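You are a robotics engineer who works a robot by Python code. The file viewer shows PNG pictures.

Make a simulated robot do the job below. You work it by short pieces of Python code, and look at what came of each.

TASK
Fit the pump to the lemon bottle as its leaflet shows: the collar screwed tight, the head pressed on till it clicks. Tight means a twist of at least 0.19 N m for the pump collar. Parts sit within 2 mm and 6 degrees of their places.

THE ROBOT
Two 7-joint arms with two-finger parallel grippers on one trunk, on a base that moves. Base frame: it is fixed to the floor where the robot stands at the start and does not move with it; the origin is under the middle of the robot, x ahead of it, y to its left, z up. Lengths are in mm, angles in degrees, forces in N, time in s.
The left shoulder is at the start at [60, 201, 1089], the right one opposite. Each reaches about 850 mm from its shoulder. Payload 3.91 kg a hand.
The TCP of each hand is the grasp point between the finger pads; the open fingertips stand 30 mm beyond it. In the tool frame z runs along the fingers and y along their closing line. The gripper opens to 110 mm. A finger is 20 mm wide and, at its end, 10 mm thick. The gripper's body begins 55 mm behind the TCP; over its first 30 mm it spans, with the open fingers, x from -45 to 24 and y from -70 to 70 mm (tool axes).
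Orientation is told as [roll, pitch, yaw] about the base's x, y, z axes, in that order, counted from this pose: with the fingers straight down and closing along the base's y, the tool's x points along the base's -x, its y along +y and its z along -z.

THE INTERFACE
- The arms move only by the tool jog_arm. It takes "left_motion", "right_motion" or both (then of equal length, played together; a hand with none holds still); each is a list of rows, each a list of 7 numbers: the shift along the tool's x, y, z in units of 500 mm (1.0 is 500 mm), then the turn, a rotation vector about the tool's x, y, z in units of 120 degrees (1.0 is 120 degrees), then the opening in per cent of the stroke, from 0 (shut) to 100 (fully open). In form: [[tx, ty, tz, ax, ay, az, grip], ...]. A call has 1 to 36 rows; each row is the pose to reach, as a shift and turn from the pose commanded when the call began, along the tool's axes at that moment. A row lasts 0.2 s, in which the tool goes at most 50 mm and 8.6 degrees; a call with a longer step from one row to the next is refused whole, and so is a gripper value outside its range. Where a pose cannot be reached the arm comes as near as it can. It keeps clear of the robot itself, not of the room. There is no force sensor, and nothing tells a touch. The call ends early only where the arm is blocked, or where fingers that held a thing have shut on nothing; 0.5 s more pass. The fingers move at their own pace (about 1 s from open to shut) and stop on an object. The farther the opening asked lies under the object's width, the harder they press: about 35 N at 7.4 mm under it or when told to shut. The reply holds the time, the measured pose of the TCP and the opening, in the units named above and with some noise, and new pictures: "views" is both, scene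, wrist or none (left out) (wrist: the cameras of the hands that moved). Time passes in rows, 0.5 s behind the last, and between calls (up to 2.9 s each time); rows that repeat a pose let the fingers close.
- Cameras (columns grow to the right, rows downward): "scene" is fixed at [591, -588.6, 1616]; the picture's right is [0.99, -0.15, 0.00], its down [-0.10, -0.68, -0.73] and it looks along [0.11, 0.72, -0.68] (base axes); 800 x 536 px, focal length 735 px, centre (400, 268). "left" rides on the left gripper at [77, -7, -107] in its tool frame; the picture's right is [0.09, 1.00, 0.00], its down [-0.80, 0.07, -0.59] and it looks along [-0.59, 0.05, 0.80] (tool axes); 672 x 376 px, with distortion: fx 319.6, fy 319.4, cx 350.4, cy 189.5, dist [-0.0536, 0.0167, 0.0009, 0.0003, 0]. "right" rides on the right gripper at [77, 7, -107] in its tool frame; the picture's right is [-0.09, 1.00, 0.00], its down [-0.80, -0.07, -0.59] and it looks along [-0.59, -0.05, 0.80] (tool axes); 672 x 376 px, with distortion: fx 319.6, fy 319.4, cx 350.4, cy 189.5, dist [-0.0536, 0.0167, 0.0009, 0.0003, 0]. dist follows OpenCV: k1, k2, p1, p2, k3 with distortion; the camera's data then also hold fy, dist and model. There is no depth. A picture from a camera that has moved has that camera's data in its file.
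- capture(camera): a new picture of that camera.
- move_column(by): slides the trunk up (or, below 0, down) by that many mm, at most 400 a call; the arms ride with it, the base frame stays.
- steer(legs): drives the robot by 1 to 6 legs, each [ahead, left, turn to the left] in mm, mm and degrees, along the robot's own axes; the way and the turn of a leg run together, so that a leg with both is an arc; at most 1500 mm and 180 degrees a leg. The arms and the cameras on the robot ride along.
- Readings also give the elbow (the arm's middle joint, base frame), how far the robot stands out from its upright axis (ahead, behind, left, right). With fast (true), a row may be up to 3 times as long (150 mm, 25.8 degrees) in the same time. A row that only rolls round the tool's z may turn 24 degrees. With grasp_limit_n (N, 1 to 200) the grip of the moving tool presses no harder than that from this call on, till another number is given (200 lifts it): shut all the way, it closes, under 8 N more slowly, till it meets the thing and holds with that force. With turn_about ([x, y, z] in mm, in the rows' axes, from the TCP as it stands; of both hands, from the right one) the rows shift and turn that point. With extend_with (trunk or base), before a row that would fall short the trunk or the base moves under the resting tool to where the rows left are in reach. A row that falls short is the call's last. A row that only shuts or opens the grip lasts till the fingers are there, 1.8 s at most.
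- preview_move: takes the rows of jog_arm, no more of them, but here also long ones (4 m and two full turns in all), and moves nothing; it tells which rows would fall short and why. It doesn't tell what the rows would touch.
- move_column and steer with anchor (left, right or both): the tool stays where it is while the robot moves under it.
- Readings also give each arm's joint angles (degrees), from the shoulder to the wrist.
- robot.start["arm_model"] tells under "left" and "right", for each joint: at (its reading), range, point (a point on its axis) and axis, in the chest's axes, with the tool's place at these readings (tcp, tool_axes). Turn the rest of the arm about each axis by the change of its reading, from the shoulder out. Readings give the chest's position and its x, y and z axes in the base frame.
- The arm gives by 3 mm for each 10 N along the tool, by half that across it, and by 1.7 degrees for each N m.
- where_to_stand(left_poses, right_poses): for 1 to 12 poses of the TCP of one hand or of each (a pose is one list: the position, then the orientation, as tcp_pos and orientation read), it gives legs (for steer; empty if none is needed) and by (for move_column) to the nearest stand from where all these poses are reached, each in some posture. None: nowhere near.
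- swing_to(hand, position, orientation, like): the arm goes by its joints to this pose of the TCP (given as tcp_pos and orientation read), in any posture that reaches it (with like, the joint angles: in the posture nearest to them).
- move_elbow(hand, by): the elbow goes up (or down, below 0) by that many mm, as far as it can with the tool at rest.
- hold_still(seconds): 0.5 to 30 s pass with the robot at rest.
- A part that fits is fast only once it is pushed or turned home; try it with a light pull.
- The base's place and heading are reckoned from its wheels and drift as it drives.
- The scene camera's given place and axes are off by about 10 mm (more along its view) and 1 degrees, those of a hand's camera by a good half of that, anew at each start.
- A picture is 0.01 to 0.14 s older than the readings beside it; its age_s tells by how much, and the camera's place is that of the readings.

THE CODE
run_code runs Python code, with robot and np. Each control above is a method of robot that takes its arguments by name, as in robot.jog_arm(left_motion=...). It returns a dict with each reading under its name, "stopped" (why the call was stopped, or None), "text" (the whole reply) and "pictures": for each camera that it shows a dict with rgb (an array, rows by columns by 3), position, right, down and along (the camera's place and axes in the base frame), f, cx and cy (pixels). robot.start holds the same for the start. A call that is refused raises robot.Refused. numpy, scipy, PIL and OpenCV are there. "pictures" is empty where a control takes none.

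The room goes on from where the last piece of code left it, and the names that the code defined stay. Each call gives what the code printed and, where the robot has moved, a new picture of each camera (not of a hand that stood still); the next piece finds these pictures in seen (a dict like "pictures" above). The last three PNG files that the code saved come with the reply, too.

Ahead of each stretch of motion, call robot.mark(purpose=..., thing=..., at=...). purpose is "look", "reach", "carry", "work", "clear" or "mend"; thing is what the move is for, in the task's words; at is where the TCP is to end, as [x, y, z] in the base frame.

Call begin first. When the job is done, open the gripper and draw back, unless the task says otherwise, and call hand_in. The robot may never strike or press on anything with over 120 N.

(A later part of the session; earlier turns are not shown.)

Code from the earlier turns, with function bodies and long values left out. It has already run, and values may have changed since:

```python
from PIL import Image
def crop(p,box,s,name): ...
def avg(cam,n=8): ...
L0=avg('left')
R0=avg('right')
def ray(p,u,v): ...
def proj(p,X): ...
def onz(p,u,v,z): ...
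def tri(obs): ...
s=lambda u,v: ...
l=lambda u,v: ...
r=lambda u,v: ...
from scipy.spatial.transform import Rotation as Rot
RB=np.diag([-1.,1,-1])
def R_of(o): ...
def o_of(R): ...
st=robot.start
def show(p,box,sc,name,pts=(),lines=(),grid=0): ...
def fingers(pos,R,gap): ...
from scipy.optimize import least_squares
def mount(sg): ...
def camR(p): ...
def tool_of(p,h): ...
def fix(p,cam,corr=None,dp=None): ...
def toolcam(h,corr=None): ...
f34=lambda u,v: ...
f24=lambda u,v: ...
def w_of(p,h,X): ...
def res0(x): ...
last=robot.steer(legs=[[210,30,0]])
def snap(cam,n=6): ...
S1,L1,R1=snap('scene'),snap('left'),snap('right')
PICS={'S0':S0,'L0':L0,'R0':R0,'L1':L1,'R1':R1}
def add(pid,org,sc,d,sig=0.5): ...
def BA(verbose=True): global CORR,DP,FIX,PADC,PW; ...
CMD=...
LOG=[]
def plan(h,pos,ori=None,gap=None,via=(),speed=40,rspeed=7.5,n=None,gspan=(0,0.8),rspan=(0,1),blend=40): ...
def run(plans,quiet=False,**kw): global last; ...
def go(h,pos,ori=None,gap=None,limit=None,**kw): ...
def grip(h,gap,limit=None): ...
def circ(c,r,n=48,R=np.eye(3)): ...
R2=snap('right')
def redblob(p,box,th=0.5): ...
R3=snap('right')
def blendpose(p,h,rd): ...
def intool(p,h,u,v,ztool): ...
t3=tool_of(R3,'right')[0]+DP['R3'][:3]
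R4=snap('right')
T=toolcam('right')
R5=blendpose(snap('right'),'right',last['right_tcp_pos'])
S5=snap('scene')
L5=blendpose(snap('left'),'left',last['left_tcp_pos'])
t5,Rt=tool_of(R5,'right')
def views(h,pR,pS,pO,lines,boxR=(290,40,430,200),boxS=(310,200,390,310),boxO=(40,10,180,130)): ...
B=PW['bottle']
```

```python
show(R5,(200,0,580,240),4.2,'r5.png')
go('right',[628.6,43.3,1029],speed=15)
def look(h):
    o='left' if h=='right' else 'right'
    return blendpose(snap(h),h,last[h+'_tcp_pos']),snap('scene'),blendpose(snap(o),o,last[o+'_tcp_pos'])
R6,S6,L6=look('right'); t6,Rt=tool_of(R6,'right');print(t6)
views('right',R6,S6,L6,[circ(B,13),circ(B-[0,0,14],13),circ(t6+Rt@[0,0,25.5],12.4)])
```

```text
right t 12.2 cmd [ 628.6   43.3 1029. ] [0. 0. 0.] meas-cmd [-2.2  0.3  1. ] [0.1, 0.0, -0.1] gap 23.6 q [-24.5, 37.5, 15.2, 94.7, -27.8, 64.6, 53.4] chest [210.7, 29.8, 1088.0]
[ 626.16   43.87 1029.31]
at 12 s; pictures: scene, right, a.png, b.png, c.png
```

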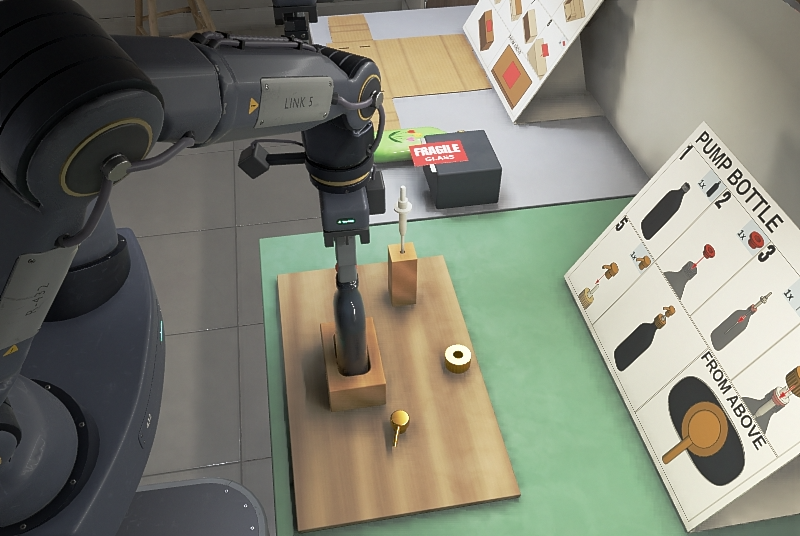

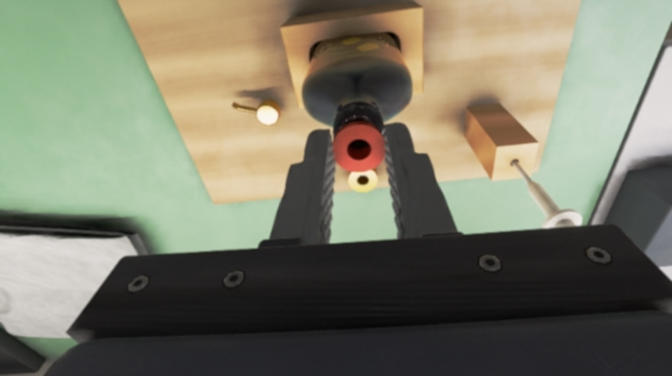

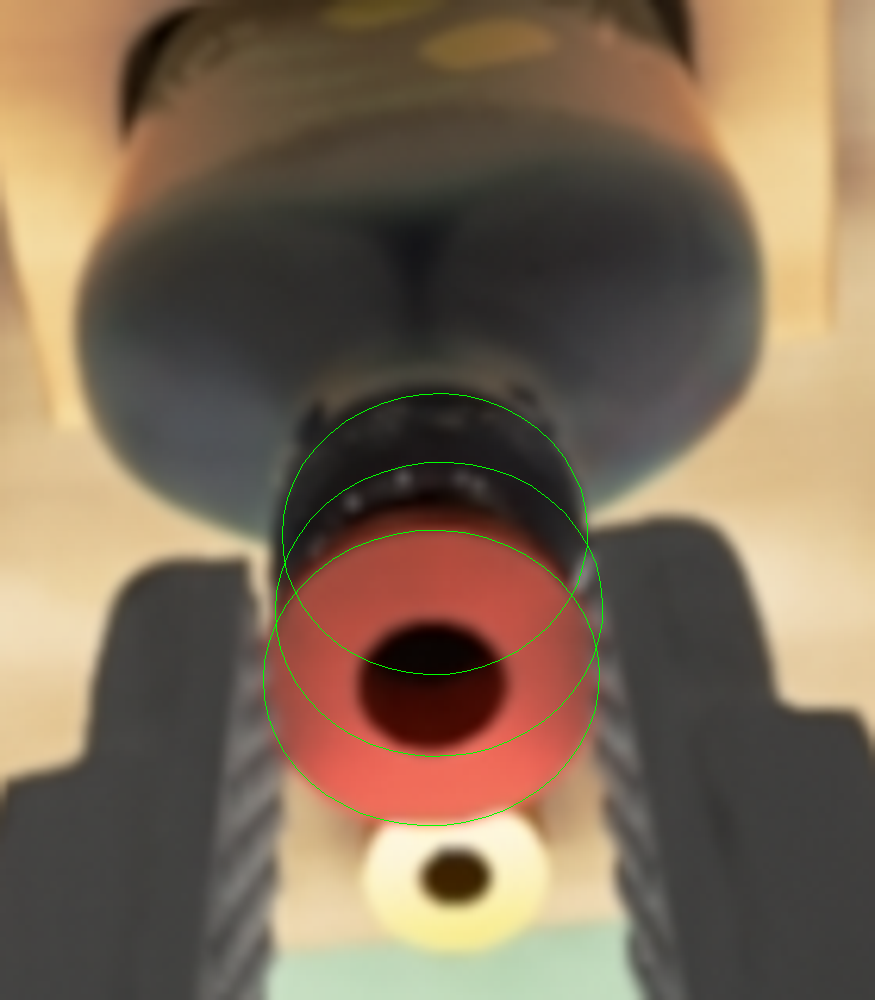

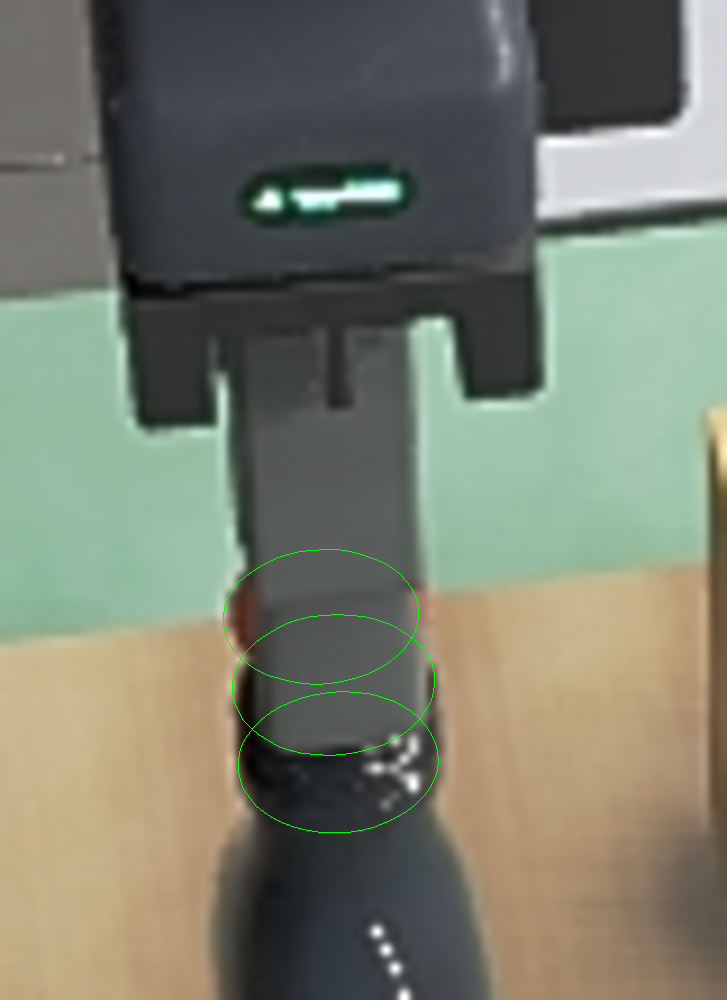

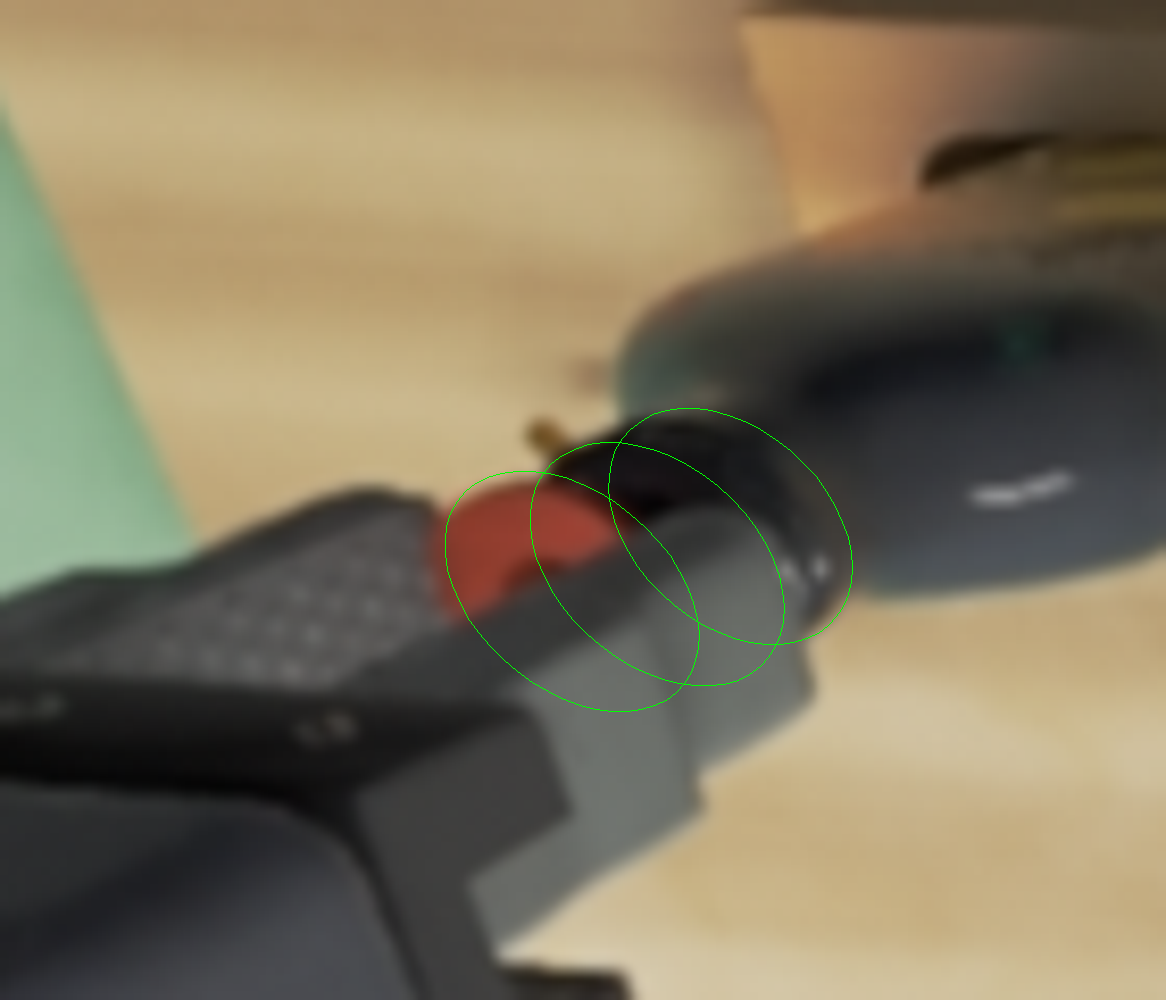

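View /workdir/runs/start0/r5.png

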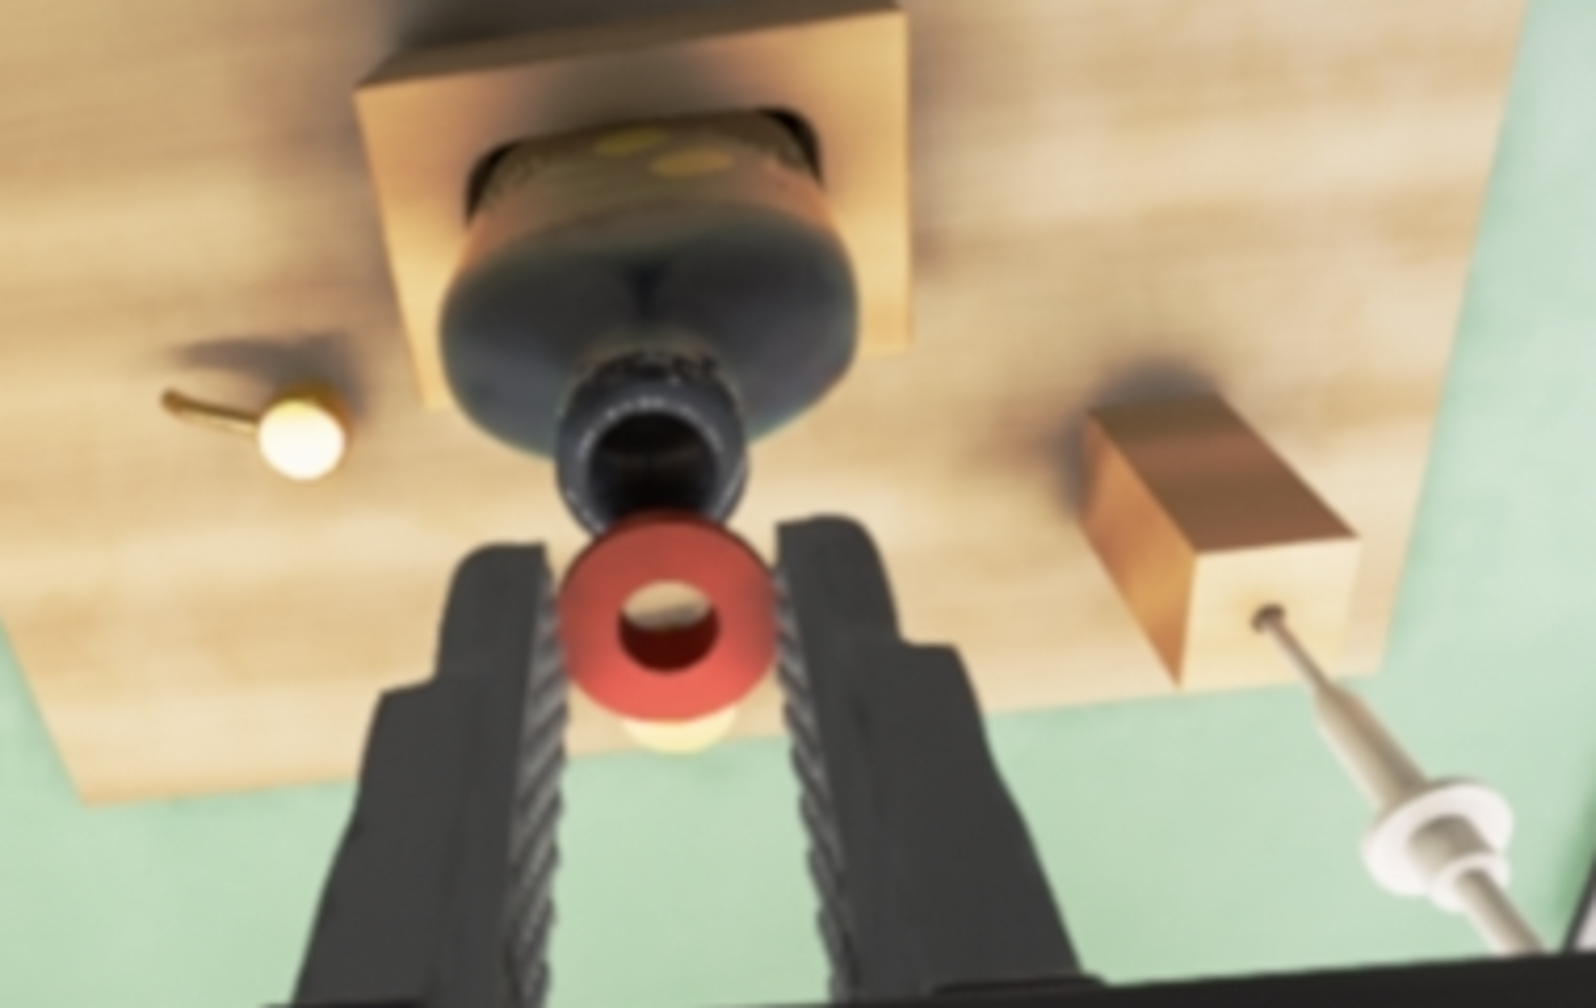

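```python
robot.mark(purpose='work',thing='press the gasket into the bottle mouth',at=[627.4,44.4,1018])
go('right',[629.0,43.6,1015.5],n=5)
R7,S7,L7=look('right'); t7,Rt=tool_of(R7,'right');print(t7)
views('right',R7,S7,L7,[circ(B-[0,0,14],13),circ(t7+Rt@[0,0,25.5],12.4)])
```

```text
right t 13.6 cmd [ 629.    43.6 1015.5] [0. 0. 0.] meas-cmd [-1.7  1.   6.7] [-0.2, -0.3, 0.0] gap 23.6 q [-24.6, 38.3, 14.8, 95.1, -28.5, 63.2, 53.9] chest [209.3, 29.0, 1088.4]
[ 627.35   44.82 1022.41]
at 14 s; pictures: scene, right, a.png, b.png, c.png
```

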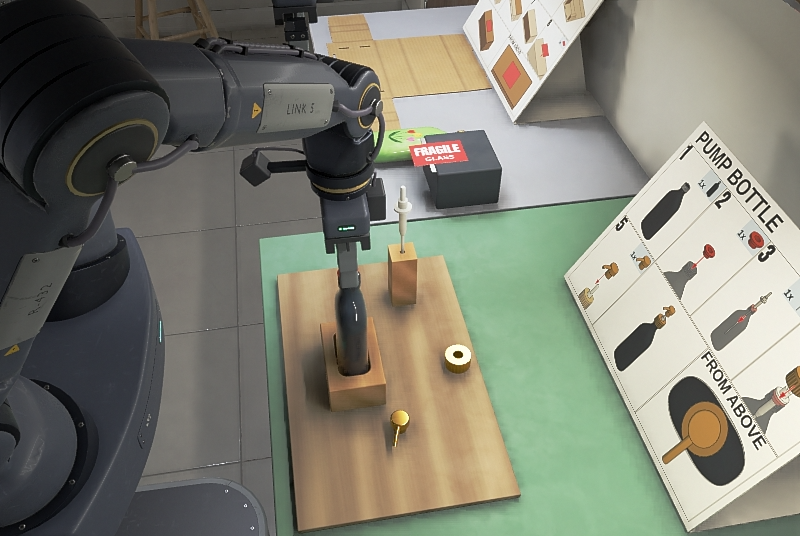

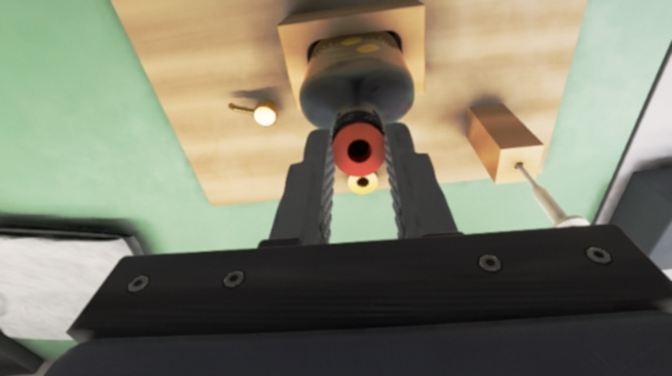

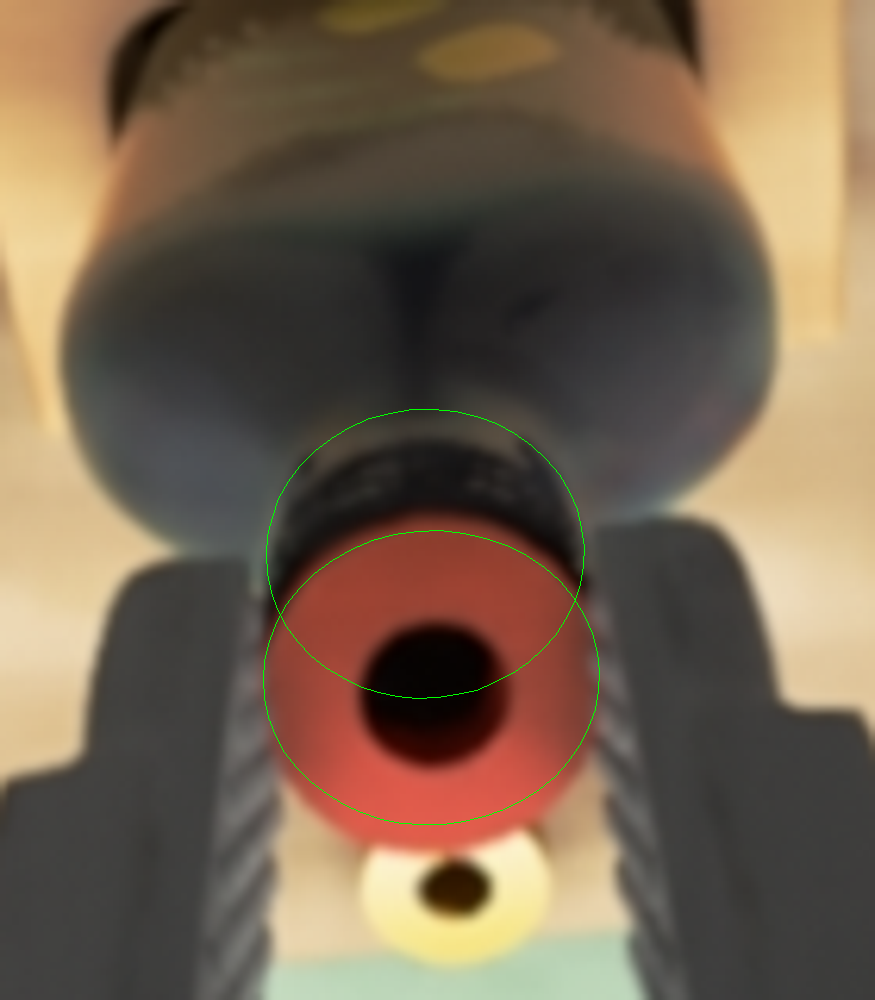

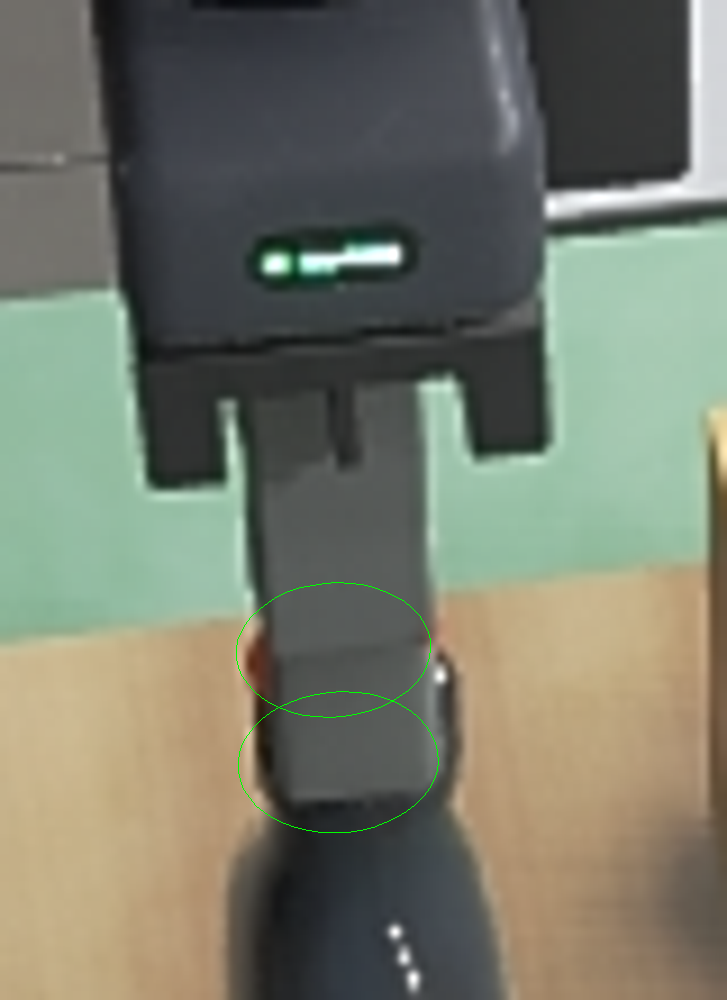

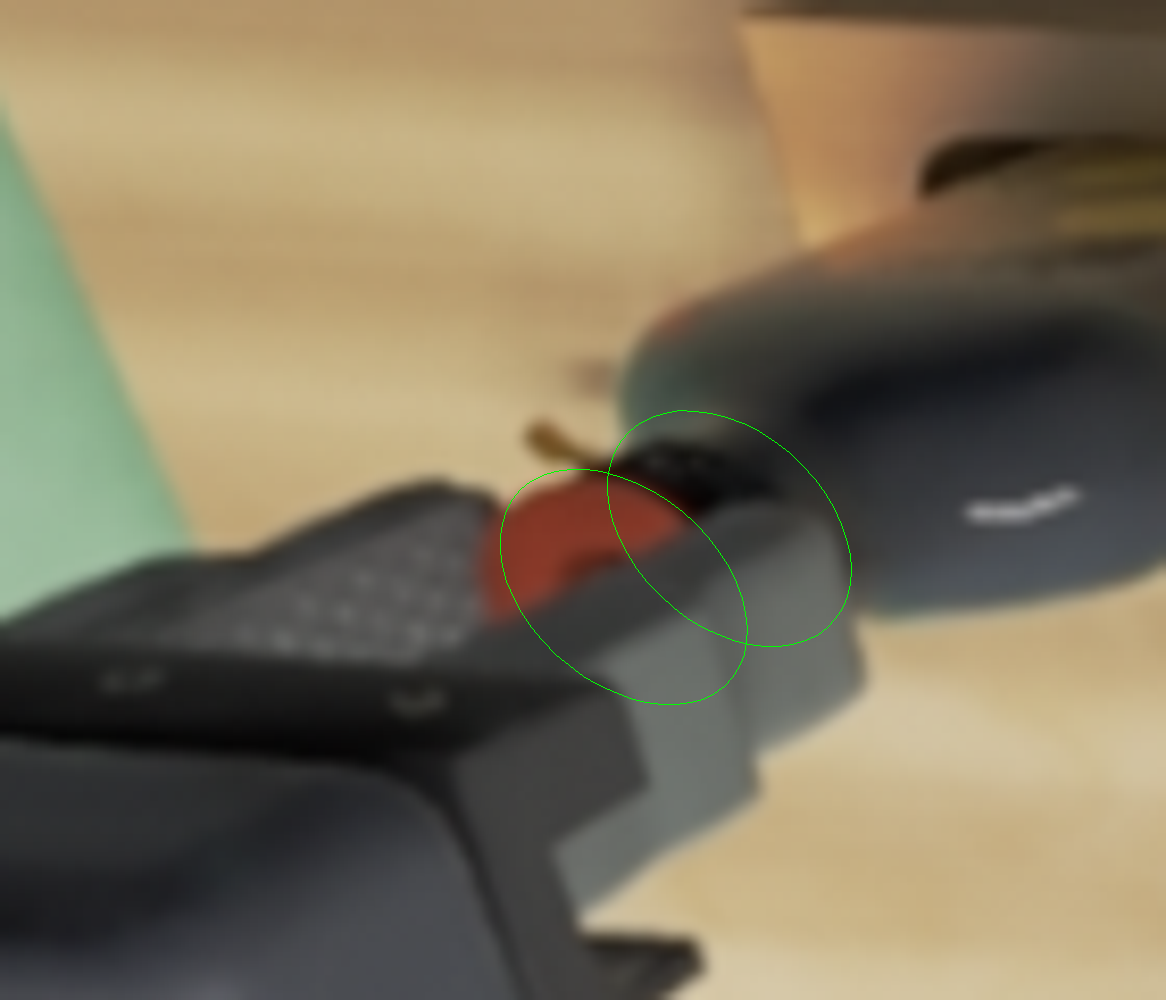

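```python
from scipy.ndimage import map_coordinates
def prof(p,u,v0,v1):
    v=np.arange(v0,v1,1.0)+.5
    return np.c_[v,np.array([map_coordinates(p['rgb'][...,c].astype(float),[v-.5,0*v+u-.5],order=1) for c in range(3)]).T]
print(np.c_[prof(R5,359,116,181),prof(R6,359,116,181)[:,1:],prof(R7,359,116,181)[:,1:]].round().astype(int))
T=toolcam('right')
for th in (0,8,12,16,20,25):
    Rg=Rot.from_euler('y',-th,degrees=True).as_matrix(); c=np.array([0,0,26.7])
    f=lambda x,z:proj(T,c+Rg@[x,0,z])[1]
    print(th,np.array([f(12.4,1.2),f(12.4,-1.2),f(5.4,-1.2),f(-5.4,9.2),f(-5.4,-1.2),f(-12.4,-1.2)]))
def gam(p,g=0.5):
    q=dict(p); q['rgb']=(255*(p['rgb']/255.)**g).astype(np.uint8); return q
im=Image.new('RGB',(1620,900))
for i,p in enumerate((R5,R6,R7)): im.paste(show(gam(p),(329,82,389,182),9,None),(540*i,0))
im.save('a.png')
im=Image.new('RGB',(1600,800))
im.paste(show(gam(R3),(322,95,392,165),11,None),(0,0));im.paste(show(gam(R2),(296,195,346,245),16,None),(800,0));im.save('b.png')
Lf=Image.open('leaf.png');im=Image.new('RGB',(1600,900));im.paste(Lf.crop((650,110,770,210)).resize((720,600),Image.BICUBIC),(0,0));im.paste(Lf.crop((520,310,640,510)).resize((480,800),Image.BICUBIC),(720,0));im.paste(Lf.crop((1260,380,1360,590)).resize((400,840),Image.BICUBIC),(1200,0));im.save('c.png')
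```

```text
[[116  10   8   7  39  30  30  24  22  22]
 [118  10   7   7  36  26  26  24  21  20]
 [118  12   7   8  23  13  12  22  20  19]
 [120  14   6   6  16   4   2  24  20  20]
 [120  26  10   6  26   8   4  28  18  17]
 [122  46  18  12  48  18  12  44  22  18]
 [122  66  26  18  69  26  18  74  35  26]
 [124  82  28  18  86  30  20 106  50  38]
 [124 111  45  33 117  47  34 130  60  45]
 [126 147  67  54 153  69  56 140  62  46]
 [126 162  74  60 169  76  62 140  62  44]
 [128 166  72  60 172  75  60 142  61  46]
 [128 168  72  59 174  75  60 144  62  46]
 [130 169  74  60 174  76  60 145  63  47]
 [130 170  74  60 175  76  61 146  63  47]
 [132 172  75  62 177  76  62 148  64  48]
 [132 174  76  62 178  77  63 150  64  48]
 [134 174  76  62 179  78  64 152  66  50]
 [134 175  76  62 179  78  64 154  66  50]
 [136 176  76  62 180  78  64 154  66  51]
 [136 175  78  63 182  80  66 154  68  52]
 [138 174  87  66 179  82  69 150  68  52]
 [138 192 124  96 156  72  62 132  62  48]
 [140 216 168 132 102  42  34  92  40  29]
 [140 218 183 140  43   8   4  48  15   8]
 [142 213 182 138  16   0   0  20   3   0]
 [142 208 178 134  11   3   1  12   3   0]
 [144 198 168 128  10   4   2   8   4   1]
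 [144 177 148 114  10   4   2   7   4   2]
 [146 149 122  97  10   4   2   6   3   1]
 [146 131 108  88  12   4   2   6   3   2]
 [148 118  96  77  14   2   1   6   4   2]
 [148 100  74  55  22   2   0   6   3   2]
 [150  82  50  30  35   5   2   6   3   2]
 [150  72  29  12  48   8   3   6   2   1]
 [152  68  16   4  56   9   4   7   2   2]
 [152  68  14   4  60   8   2   8   3   2]
 [154  70  12   4  62   9   2   8   2   2]
 [154  70  12   5  65  10   2  10   4   2]
 [156  70  13   5  68  10   2  14   2   1]
 [156  72  13   4  70  12   2  23   4   2]
 [158  74  13   4  72  11   2  32   5   2]
 [158  82  16   8  82  15   6  40   5   1]
 [160 120  41  30 120  40  30  46   6   1]
 [160 174  76  63 176  78  64  54   6   0]
 [162 216 100  86 220 102  88  70  11   4]
 [162 231 106  90 236 108  92 116  38  30]
 [164 234 105  88 240 108  90 171  72  60]
 [164 234 105  88 240 108  90 205  88  74]
 [166 234 105  88 240 108  90 218  91  76]
 [166 234 106  88 240 109  90 220  90  75]
 [168 234 106  89 240 110  92 222  90  74]
 [168 234 108  89 240 112  91 222  90  74]
 [170 232 109  87 237 113  90 224  91  75]
 [170 225 116  86 229 121  91 224  92  76]
 [172 232 151 110 238 159 120 225  92  76]
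 [172 249 202 153 252 213 172 226  92  75]
 [174 253 232 184 254 242 206 225  92  74]
 [174 252 239 192 253 246 214 222  96  74]
 [176 250 238 192 240 232 201 222 114  82]
 [176 249 238 188 206 192 161 236 155 112]
 [178 246 237 186 154 137 104 236 186 136]
 [178 232 230 182 106  86  52 198 168 120]
 [180 204 214 171  82  56  22 138 117  76]
 [180 188 208 172  78  51  15  86  68  34]]
0 [122.66 124.96 139.17 148.82 159.62 172.  ]
8 [121.64 123.19 138.16 151.8  160.04 173.46]
12 [121.34 122.51 137.74 153.27 160.16 174.03]
16 [121.17 121.96 137.37 154.73 160.23 174.48]
20 [121.14 121.55 137.05 156.15 160.24 174.8 ]
25 [121.3  121.24 136.74 157.89 160.17 175.04]
at 14 s; pictures: a.png, b.png, c.png
```

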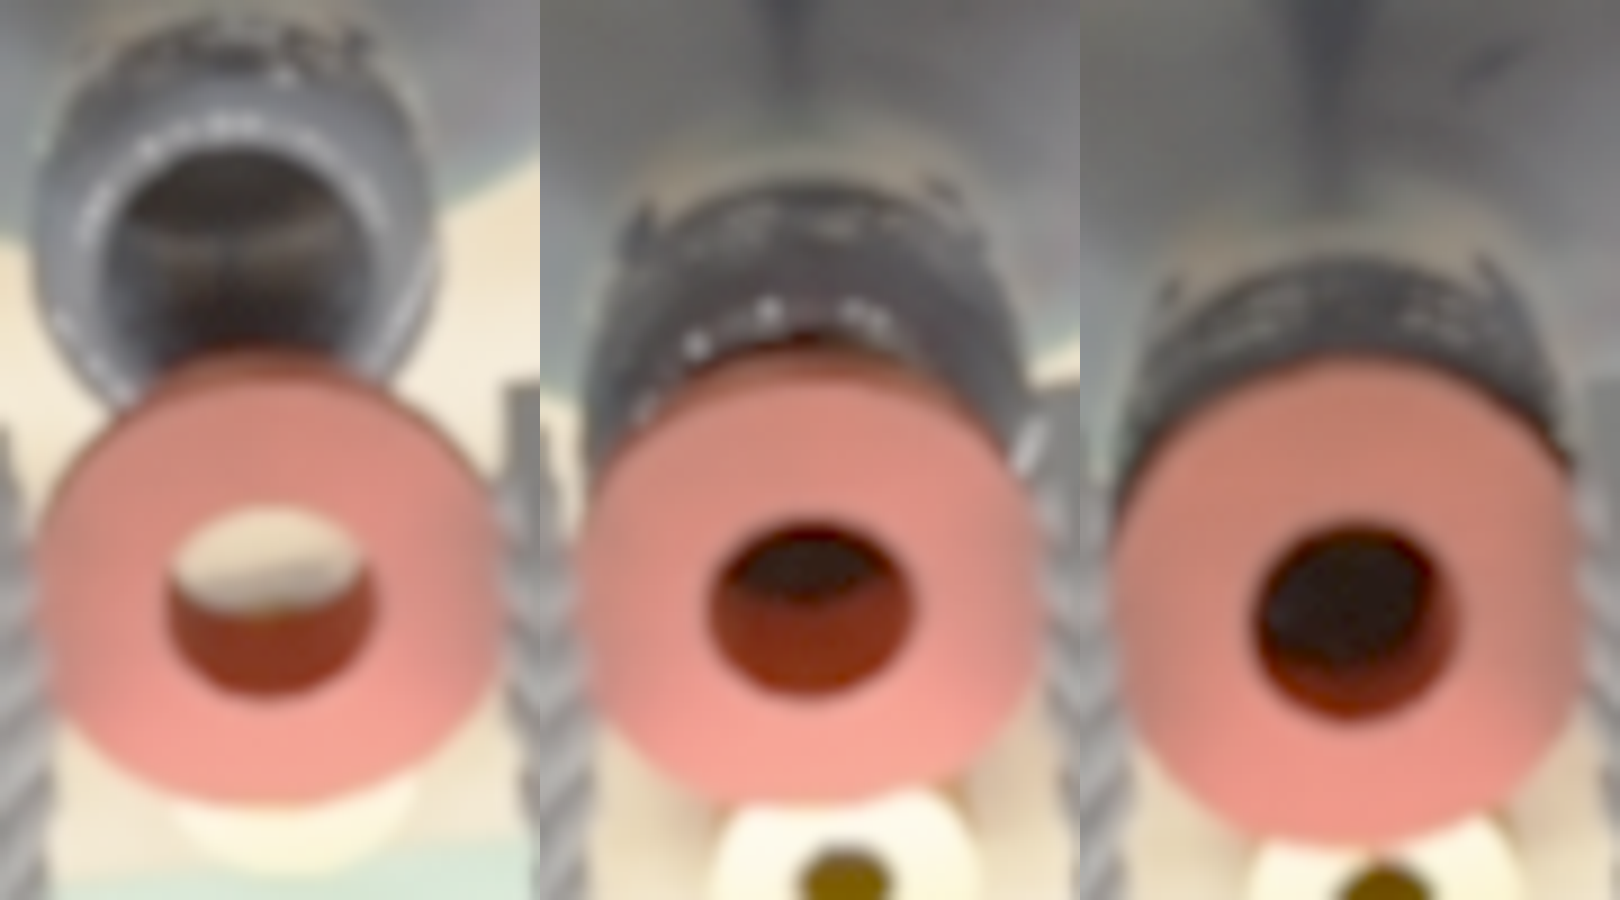

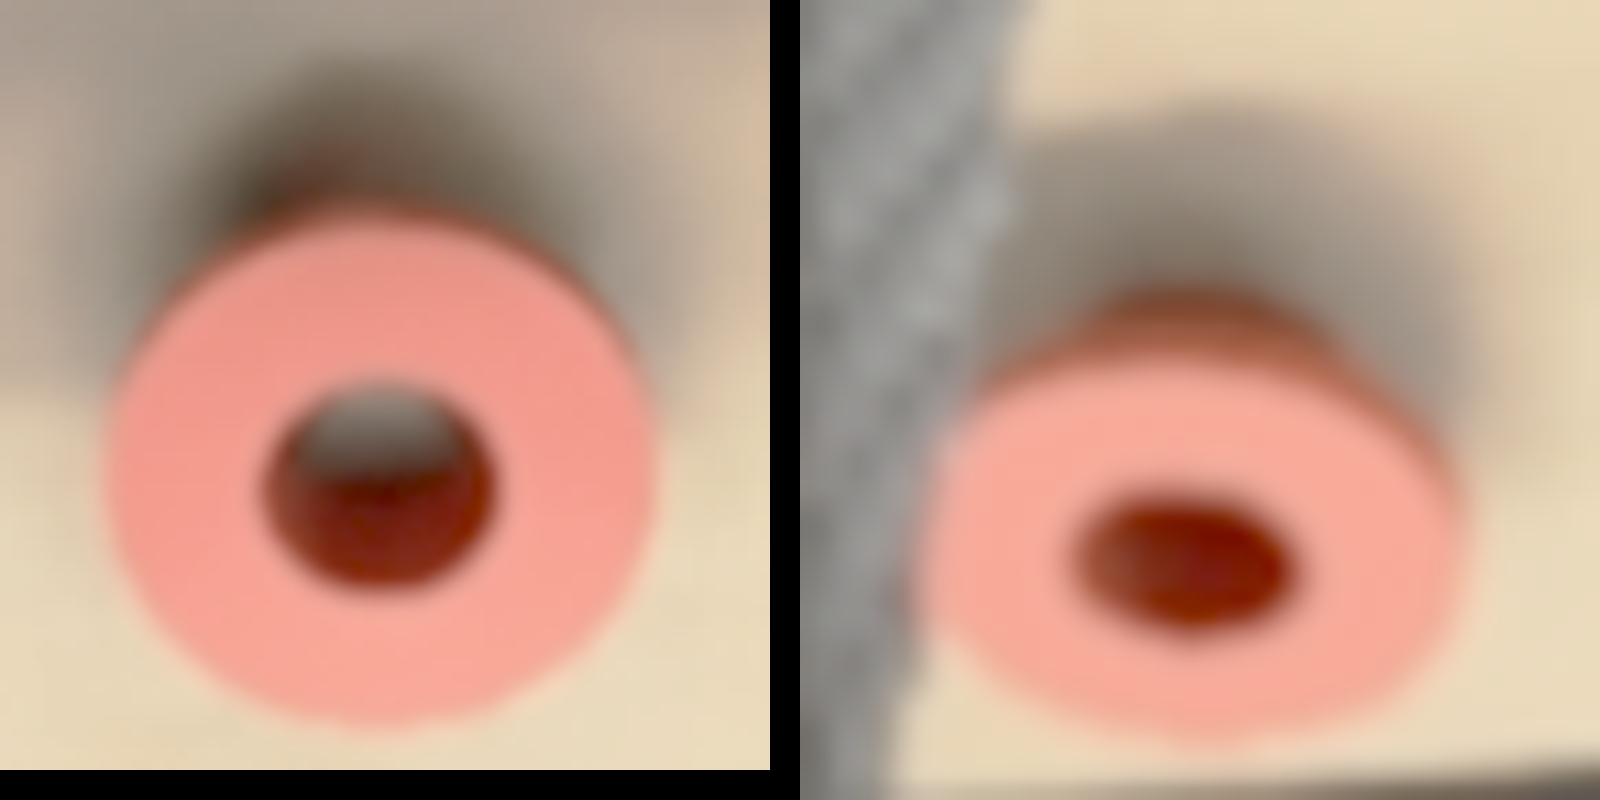

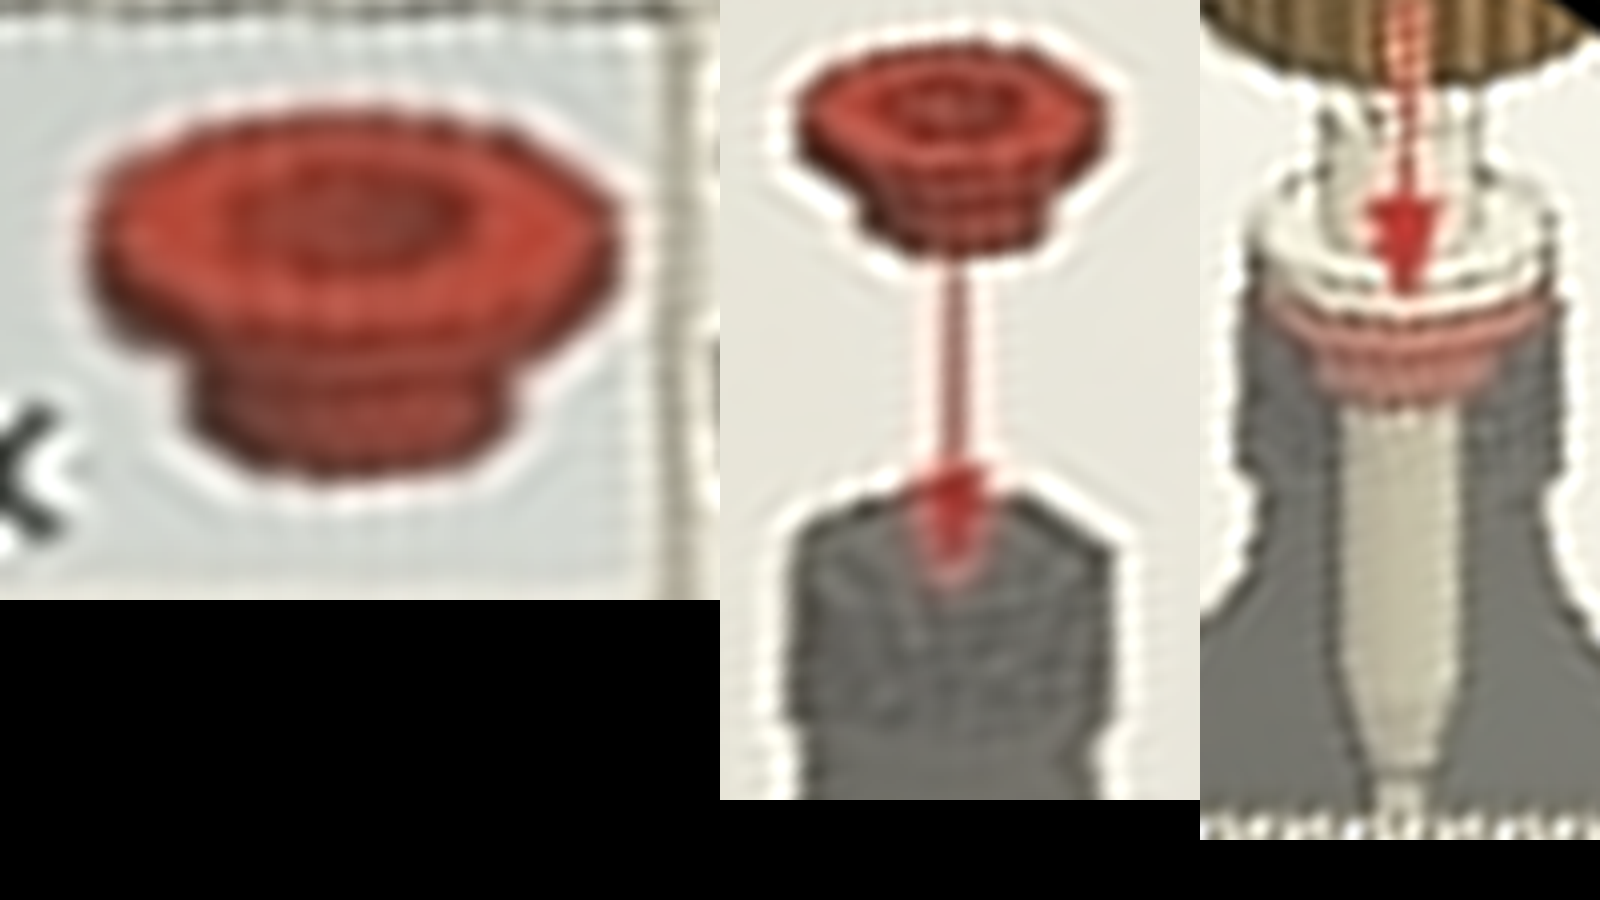

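```python
def radial(p,c,rr,angs,fun,sign):
    im=fun(p['rgb'].astype(float)); out=[]
    for a in np.radians(angs):
        r=np.arange(rr[0],rr[1],0.1); val=map_coordinates(im,[c[1]+r*np.sin(a)-.5,c[0]+r*np.cos(a)-.5],order=3)
        g=np.convolve(np.gradient(val)*sign,np.ones(9)/9,'same'); i=np.argmax(g); out.append((c[0]+r[i]*np.cos(a),c[1]+r[i]*np.sin(a)))
    return np.array(out)
def cdist(cam,pts,c,n,r):
    out=[]
    for u,v in pts:
        o,d=ray(cam,u,v); X=o+d*((c-o)@n)/(d@n); out.append(np.linalg.norm(X-c)-r)
    return np.array(out)
rg=lambda im:im[...,0]-im[...,1]
def gdata(p,c,cb,angb):
    return radial(p,c,(20,31),np.r_[30:151:10,210:331:10],rg,-1),radial(p,c,(8,15),np.r_[0:360:15],rg,1),radial(p,cb,(3,11),angb,lambda im:np.clip(rg(im),0,45),1)
D6=gdata(R6,(359.2,149),(358.8,141),np.r_[50:131:10]); D7=gdata(R7,(359.4,150.5),(357.5,148.5),np.r_[-10:121:10])
def nrm(a,b): n=np.array([np.tan(np.radians(a)),np.tan(np.radians(b)),1]); return n/np.linalg.norm(n)
def gres(x,D,ro,ri,h):
    c=x[:3];n=nrm(*x[3:5]); return np.r_[cdist(T,D[0],c,n,ro),cdist(T,D[1],c,n,ri),cdist(T,D[2],c+n*h,n,ri)]
s_=least_squares(lambda x:np.r_[gres(x[:5],D6,*x[10:]),gres(x[5:10],D7,*x[10:]),(x[2]-25.5)*3,(x[5]-x[0]-0.3)*1.0],[0,0,25.5,0,0,0,0,24,-16,-6,12.4,5.4,10.5],loss='soft_l1',f_scale=0.1)
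print(s_.x,np.std(s_.fun)); GX=s_.x
im=Image.new('RGB',(1540,770))
for i,(p,D) in enumerate(((R6,D6),(R7,D7))): im.paste(show(gam(p),(324,114,394,184),11,None,pts=np.vstack(D)),(770*i,0))
im.save('a.png')
PICS['R5']=R5
add('R5',(200,0),4.2,{'h_nr':(355,92),'h_nl':(907,9),'h_fl':(909,349),'h_fr':(425,408),'b_fr':(84,805),'b_fl':(1381,669),'st_nr':(1197,555),'st_nl':(1362,538),'st_fr':(1180,690),'stand':(1268,617),'head':(301,440),'bottle':(653,473),'flange':(1440,845),'boss':(1472,882),'tip':(170,402)})
BA()
```

```text
[ -0.08  -0.01  25.5    0.35  -0.49   0.13   0.12  24.08 -16.63  -5.3
  12.7    5.37   9.65] 0.3358341732495721
[[ 4.47  8.61 30.17 -0.48  0.08 -0.34]
 [-0.66  0.63 11.28  0.39  0.32  0.18]
 [-3.41  2.07  5.21  0.1  -0.27  0.23]] [ 22.76 -63.38  25.33  46.15   1.38  -2.21   0.02  -0.5    0.59  -0.03]
[('boss', 'L1', array([-0.04,  2.19]))]
{'L0': array([-0.29, -0.14, -0.01, -0.02,  0.02, -0.02]), 'R0': array([ 0.33,  0.1 ,  0.2 ,  0.02, -0.04,  0.01]), 'L1': array([ 0.02, -0.02,  0.02,  0.01, -0.  ,  0.04]), 'R1': array([ 0.02,  0.32, -0.1 ,  0.02,  0.03,  0.01]), 'R2': array([-0.26, -0.29,  0.1 , -0.01,  0.  , -0.01]), 'R3': array([ 0.12, -0.14, -0.1 ,  0.  ,  0.  , -0.01]), 'R5': array([ 0.04,  0.19, -0.07, -0.01, -0.01, -0.02])}
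b_nl [531.77 249.49 806.78] [1.  1.  1.3]
b_fl [789.78 259.33 806.81] [1.13 1.02 1.31]
b_fr [ 803.04 -159.79  806.81] [1.06 0.78 1.31]
b_nr [ 545.21 -167.61  806.77] [0.64 0.63 1.3 ]
gasket [ 587.5  -102.33  817.8 ] [0.74 0.74 1.49]
collar [768.69  40.77 827.53] [1.15 1.05 1.76]
head [677.51 -49.79 829.26] [0.76 0.55 1.24]
bottle [627.1   44.49 990.83] [0.56 0.46 0.97]
stand [713.16 176.85 897.52] [0.75 0.65 1.09]
h_nl [590.5  100.8  850.86] [0.65 0.58 1.07]
h_fl [661.11 102.43 850.89] [0.74 0.61 1.07]
h_fr [664.45 -11.82 850.88] [0.67 0.57 1.06]
st_nl [694.97 194.14 897.42] [0.73 0.66 1.09]
st_nr [696.06 158.38 897.41] [0.72 0.61 1.08]
t_nl [503.79 348.42 797.58] [1.18 1.51 2.18]
h_nr [594.89 -14.22 850.88] [0.6  0.49 1.06]
st_fl [730.5  195.05 897.48] [0.86 0.8  1.09]
st_fr [731.23 159.75 897.46] [0.8  0.64 1.09]
flange [713.47 176.58 978.94] [0.78 0.63 1.14]
stem [ 713.05  176.71 1011.03] [0.76 0.67 1.09]
boss [712.85 176.79 989.89] [0.79 0.62 1.09]
gasket2 [ 667.56 -137.13  818.41] [0.78 0.52 1.33]
tip [666.11 -83.91 821.42] [0.8  0.48 1.29]
at 14 s; pictures: a.png
```

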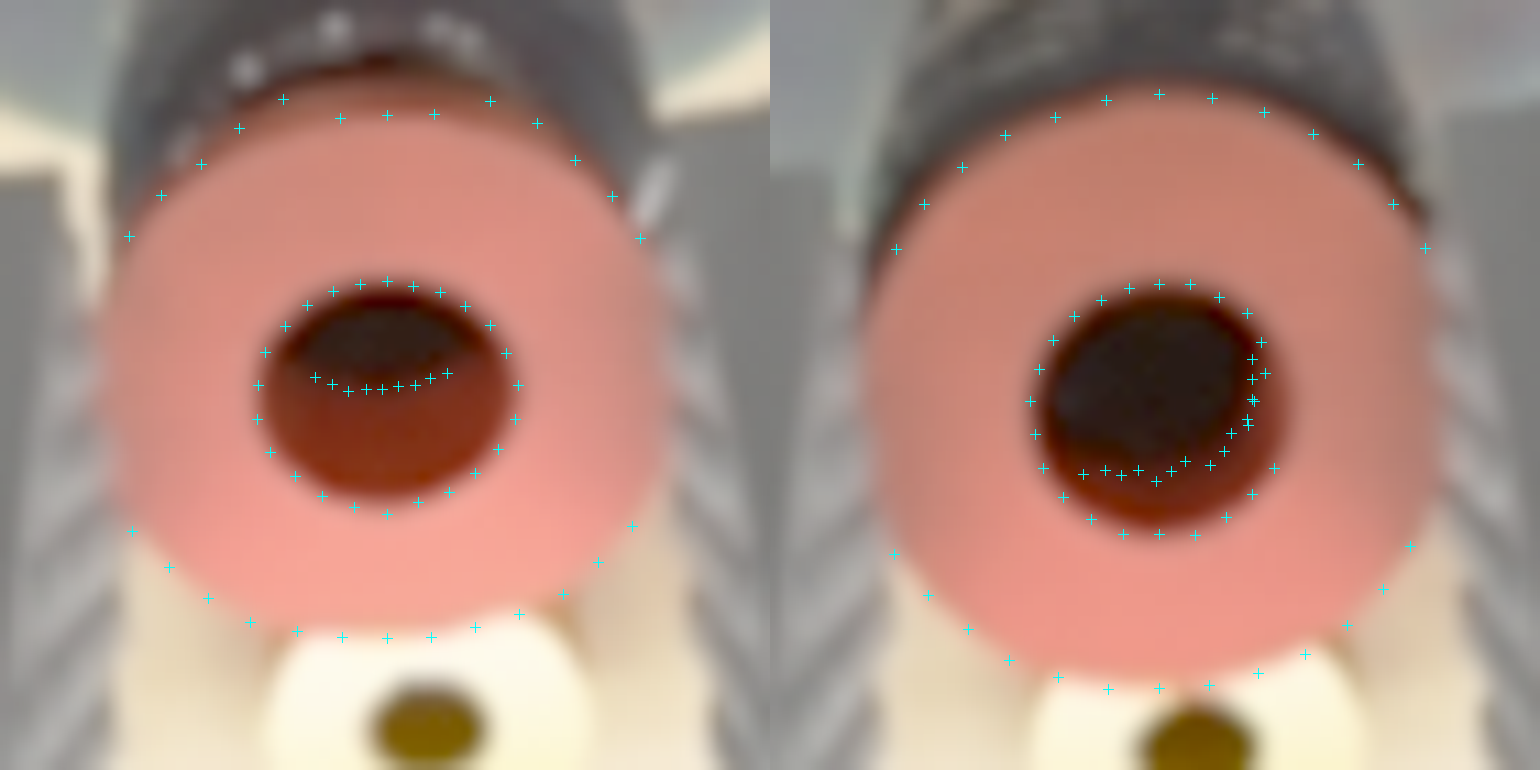

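```python
def plan_poses(h,poses):
    p0,R0_,g0=CMD[h]; rows=[]
    for p,R,g in poses:
        rows.append([float(v) for v in np.r_[R0_.T@(np.array(p)-p0)/500,Rot.from_matrix(R0_.T@R).as_rotvec(degrees=True)/120,np.clip(g/1.1,0,100)]])
    return rows,[np.array(poses[-1][0],float),poses[-1][1],poses[-1][2]]
B=PW['bottle'].copy(); OFFR=np.array([-1.4,1.0,0.1])
gn=nrm(-17,-5.5); gc=np.array([0.13,0.12,24.1]); GH=11.; gb=gc+gn*GH
nw=RB@gn; u=np.array([nw[0],nw[1],0]);u/=np.linalg.norm(u); th0=np.degrees(np.arccos(-nw[2])); ax=np.cross(nw,[0,0,-1]);ax/=np.linalg.norm(ax)
bc=t7+Rt@gb; zE=bc[2]+8.3*np.sin(np.radians(th0)); print(u,th0,bc,zE)
def gpose(th,zE_,du):
    R=Rot.from_rotvec(ax*np.radians(th0-th)).as_matrix()@RB
    c=np.r_[B[:2]+u[:2]*du,zE_-8.3*np.sin(np.radians(th))]
    return c-R@gb-OFFR,R,0
poses=[(CMD['right'][0]+[0,0,4],RB,0),gpose(th0,zE+0.8,2.8),gpose(15,zE+1.0,1.2),gpose(12,zE+1.0,-0.3),gpose(9.5,zE+0.8,-1.2)]
for p in poses:print(p[0],o_of(p[1]))
robot.mark(purpose='mend',thing='level the tipped gasket in the bottle mouth',at=[float(v) for v in poses[-1][0]])
run({'right':plan_poses('right',poses)})
R8,S8,L8=look('right'); t8,Rt=tool_of(R8,'right');print(t8,t8+Rt@gb)
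def Rn(n): return Rot.align_vectors([n],[[0,0,1]])[0].as_matrix()
views('right',gam(R8,.7),S8,gam(L8,.7),[circ(B-[0,0,14],13),circ(t8+Rt@gc,12.6,R=Rn(Rt@gn))])
```

```text
[ 0.95 -0.3   0.  ] 17.772484905707707 [630.65  43.89 987.85] 990.387906175097
[ 629.    43.6 1019.5] [0. 0. 0.]
[ 628.1    43.54 1023.13] [0. 0. 0.]
[ 628.17   43.51 1023.83] [0.83 2.64 0.02]
[ 628.48   43.42 1024.28] [1.74 5.51 0.08]
[ 629.06   43.23 1024.39] [2.5  7.89 0.17]
right t 15.6 cmd [ 629.06   43.23 1024.39] [2.5  7.89 0.17] meas-cmd [-0.26  1.07  3.11] [2.6, 8.1, 0.2] gap 23.4 q [-20.4, 40.5, 17.0, 90.2, -21.7, 69.4, 47.8] chest [211.3, 28.8, 1086.9]
[ 628.05   44.15 1026.45] [626.2   44.84 991.78]
at 16 s; pictures: scene, right, a.png, b.png, c.png
```

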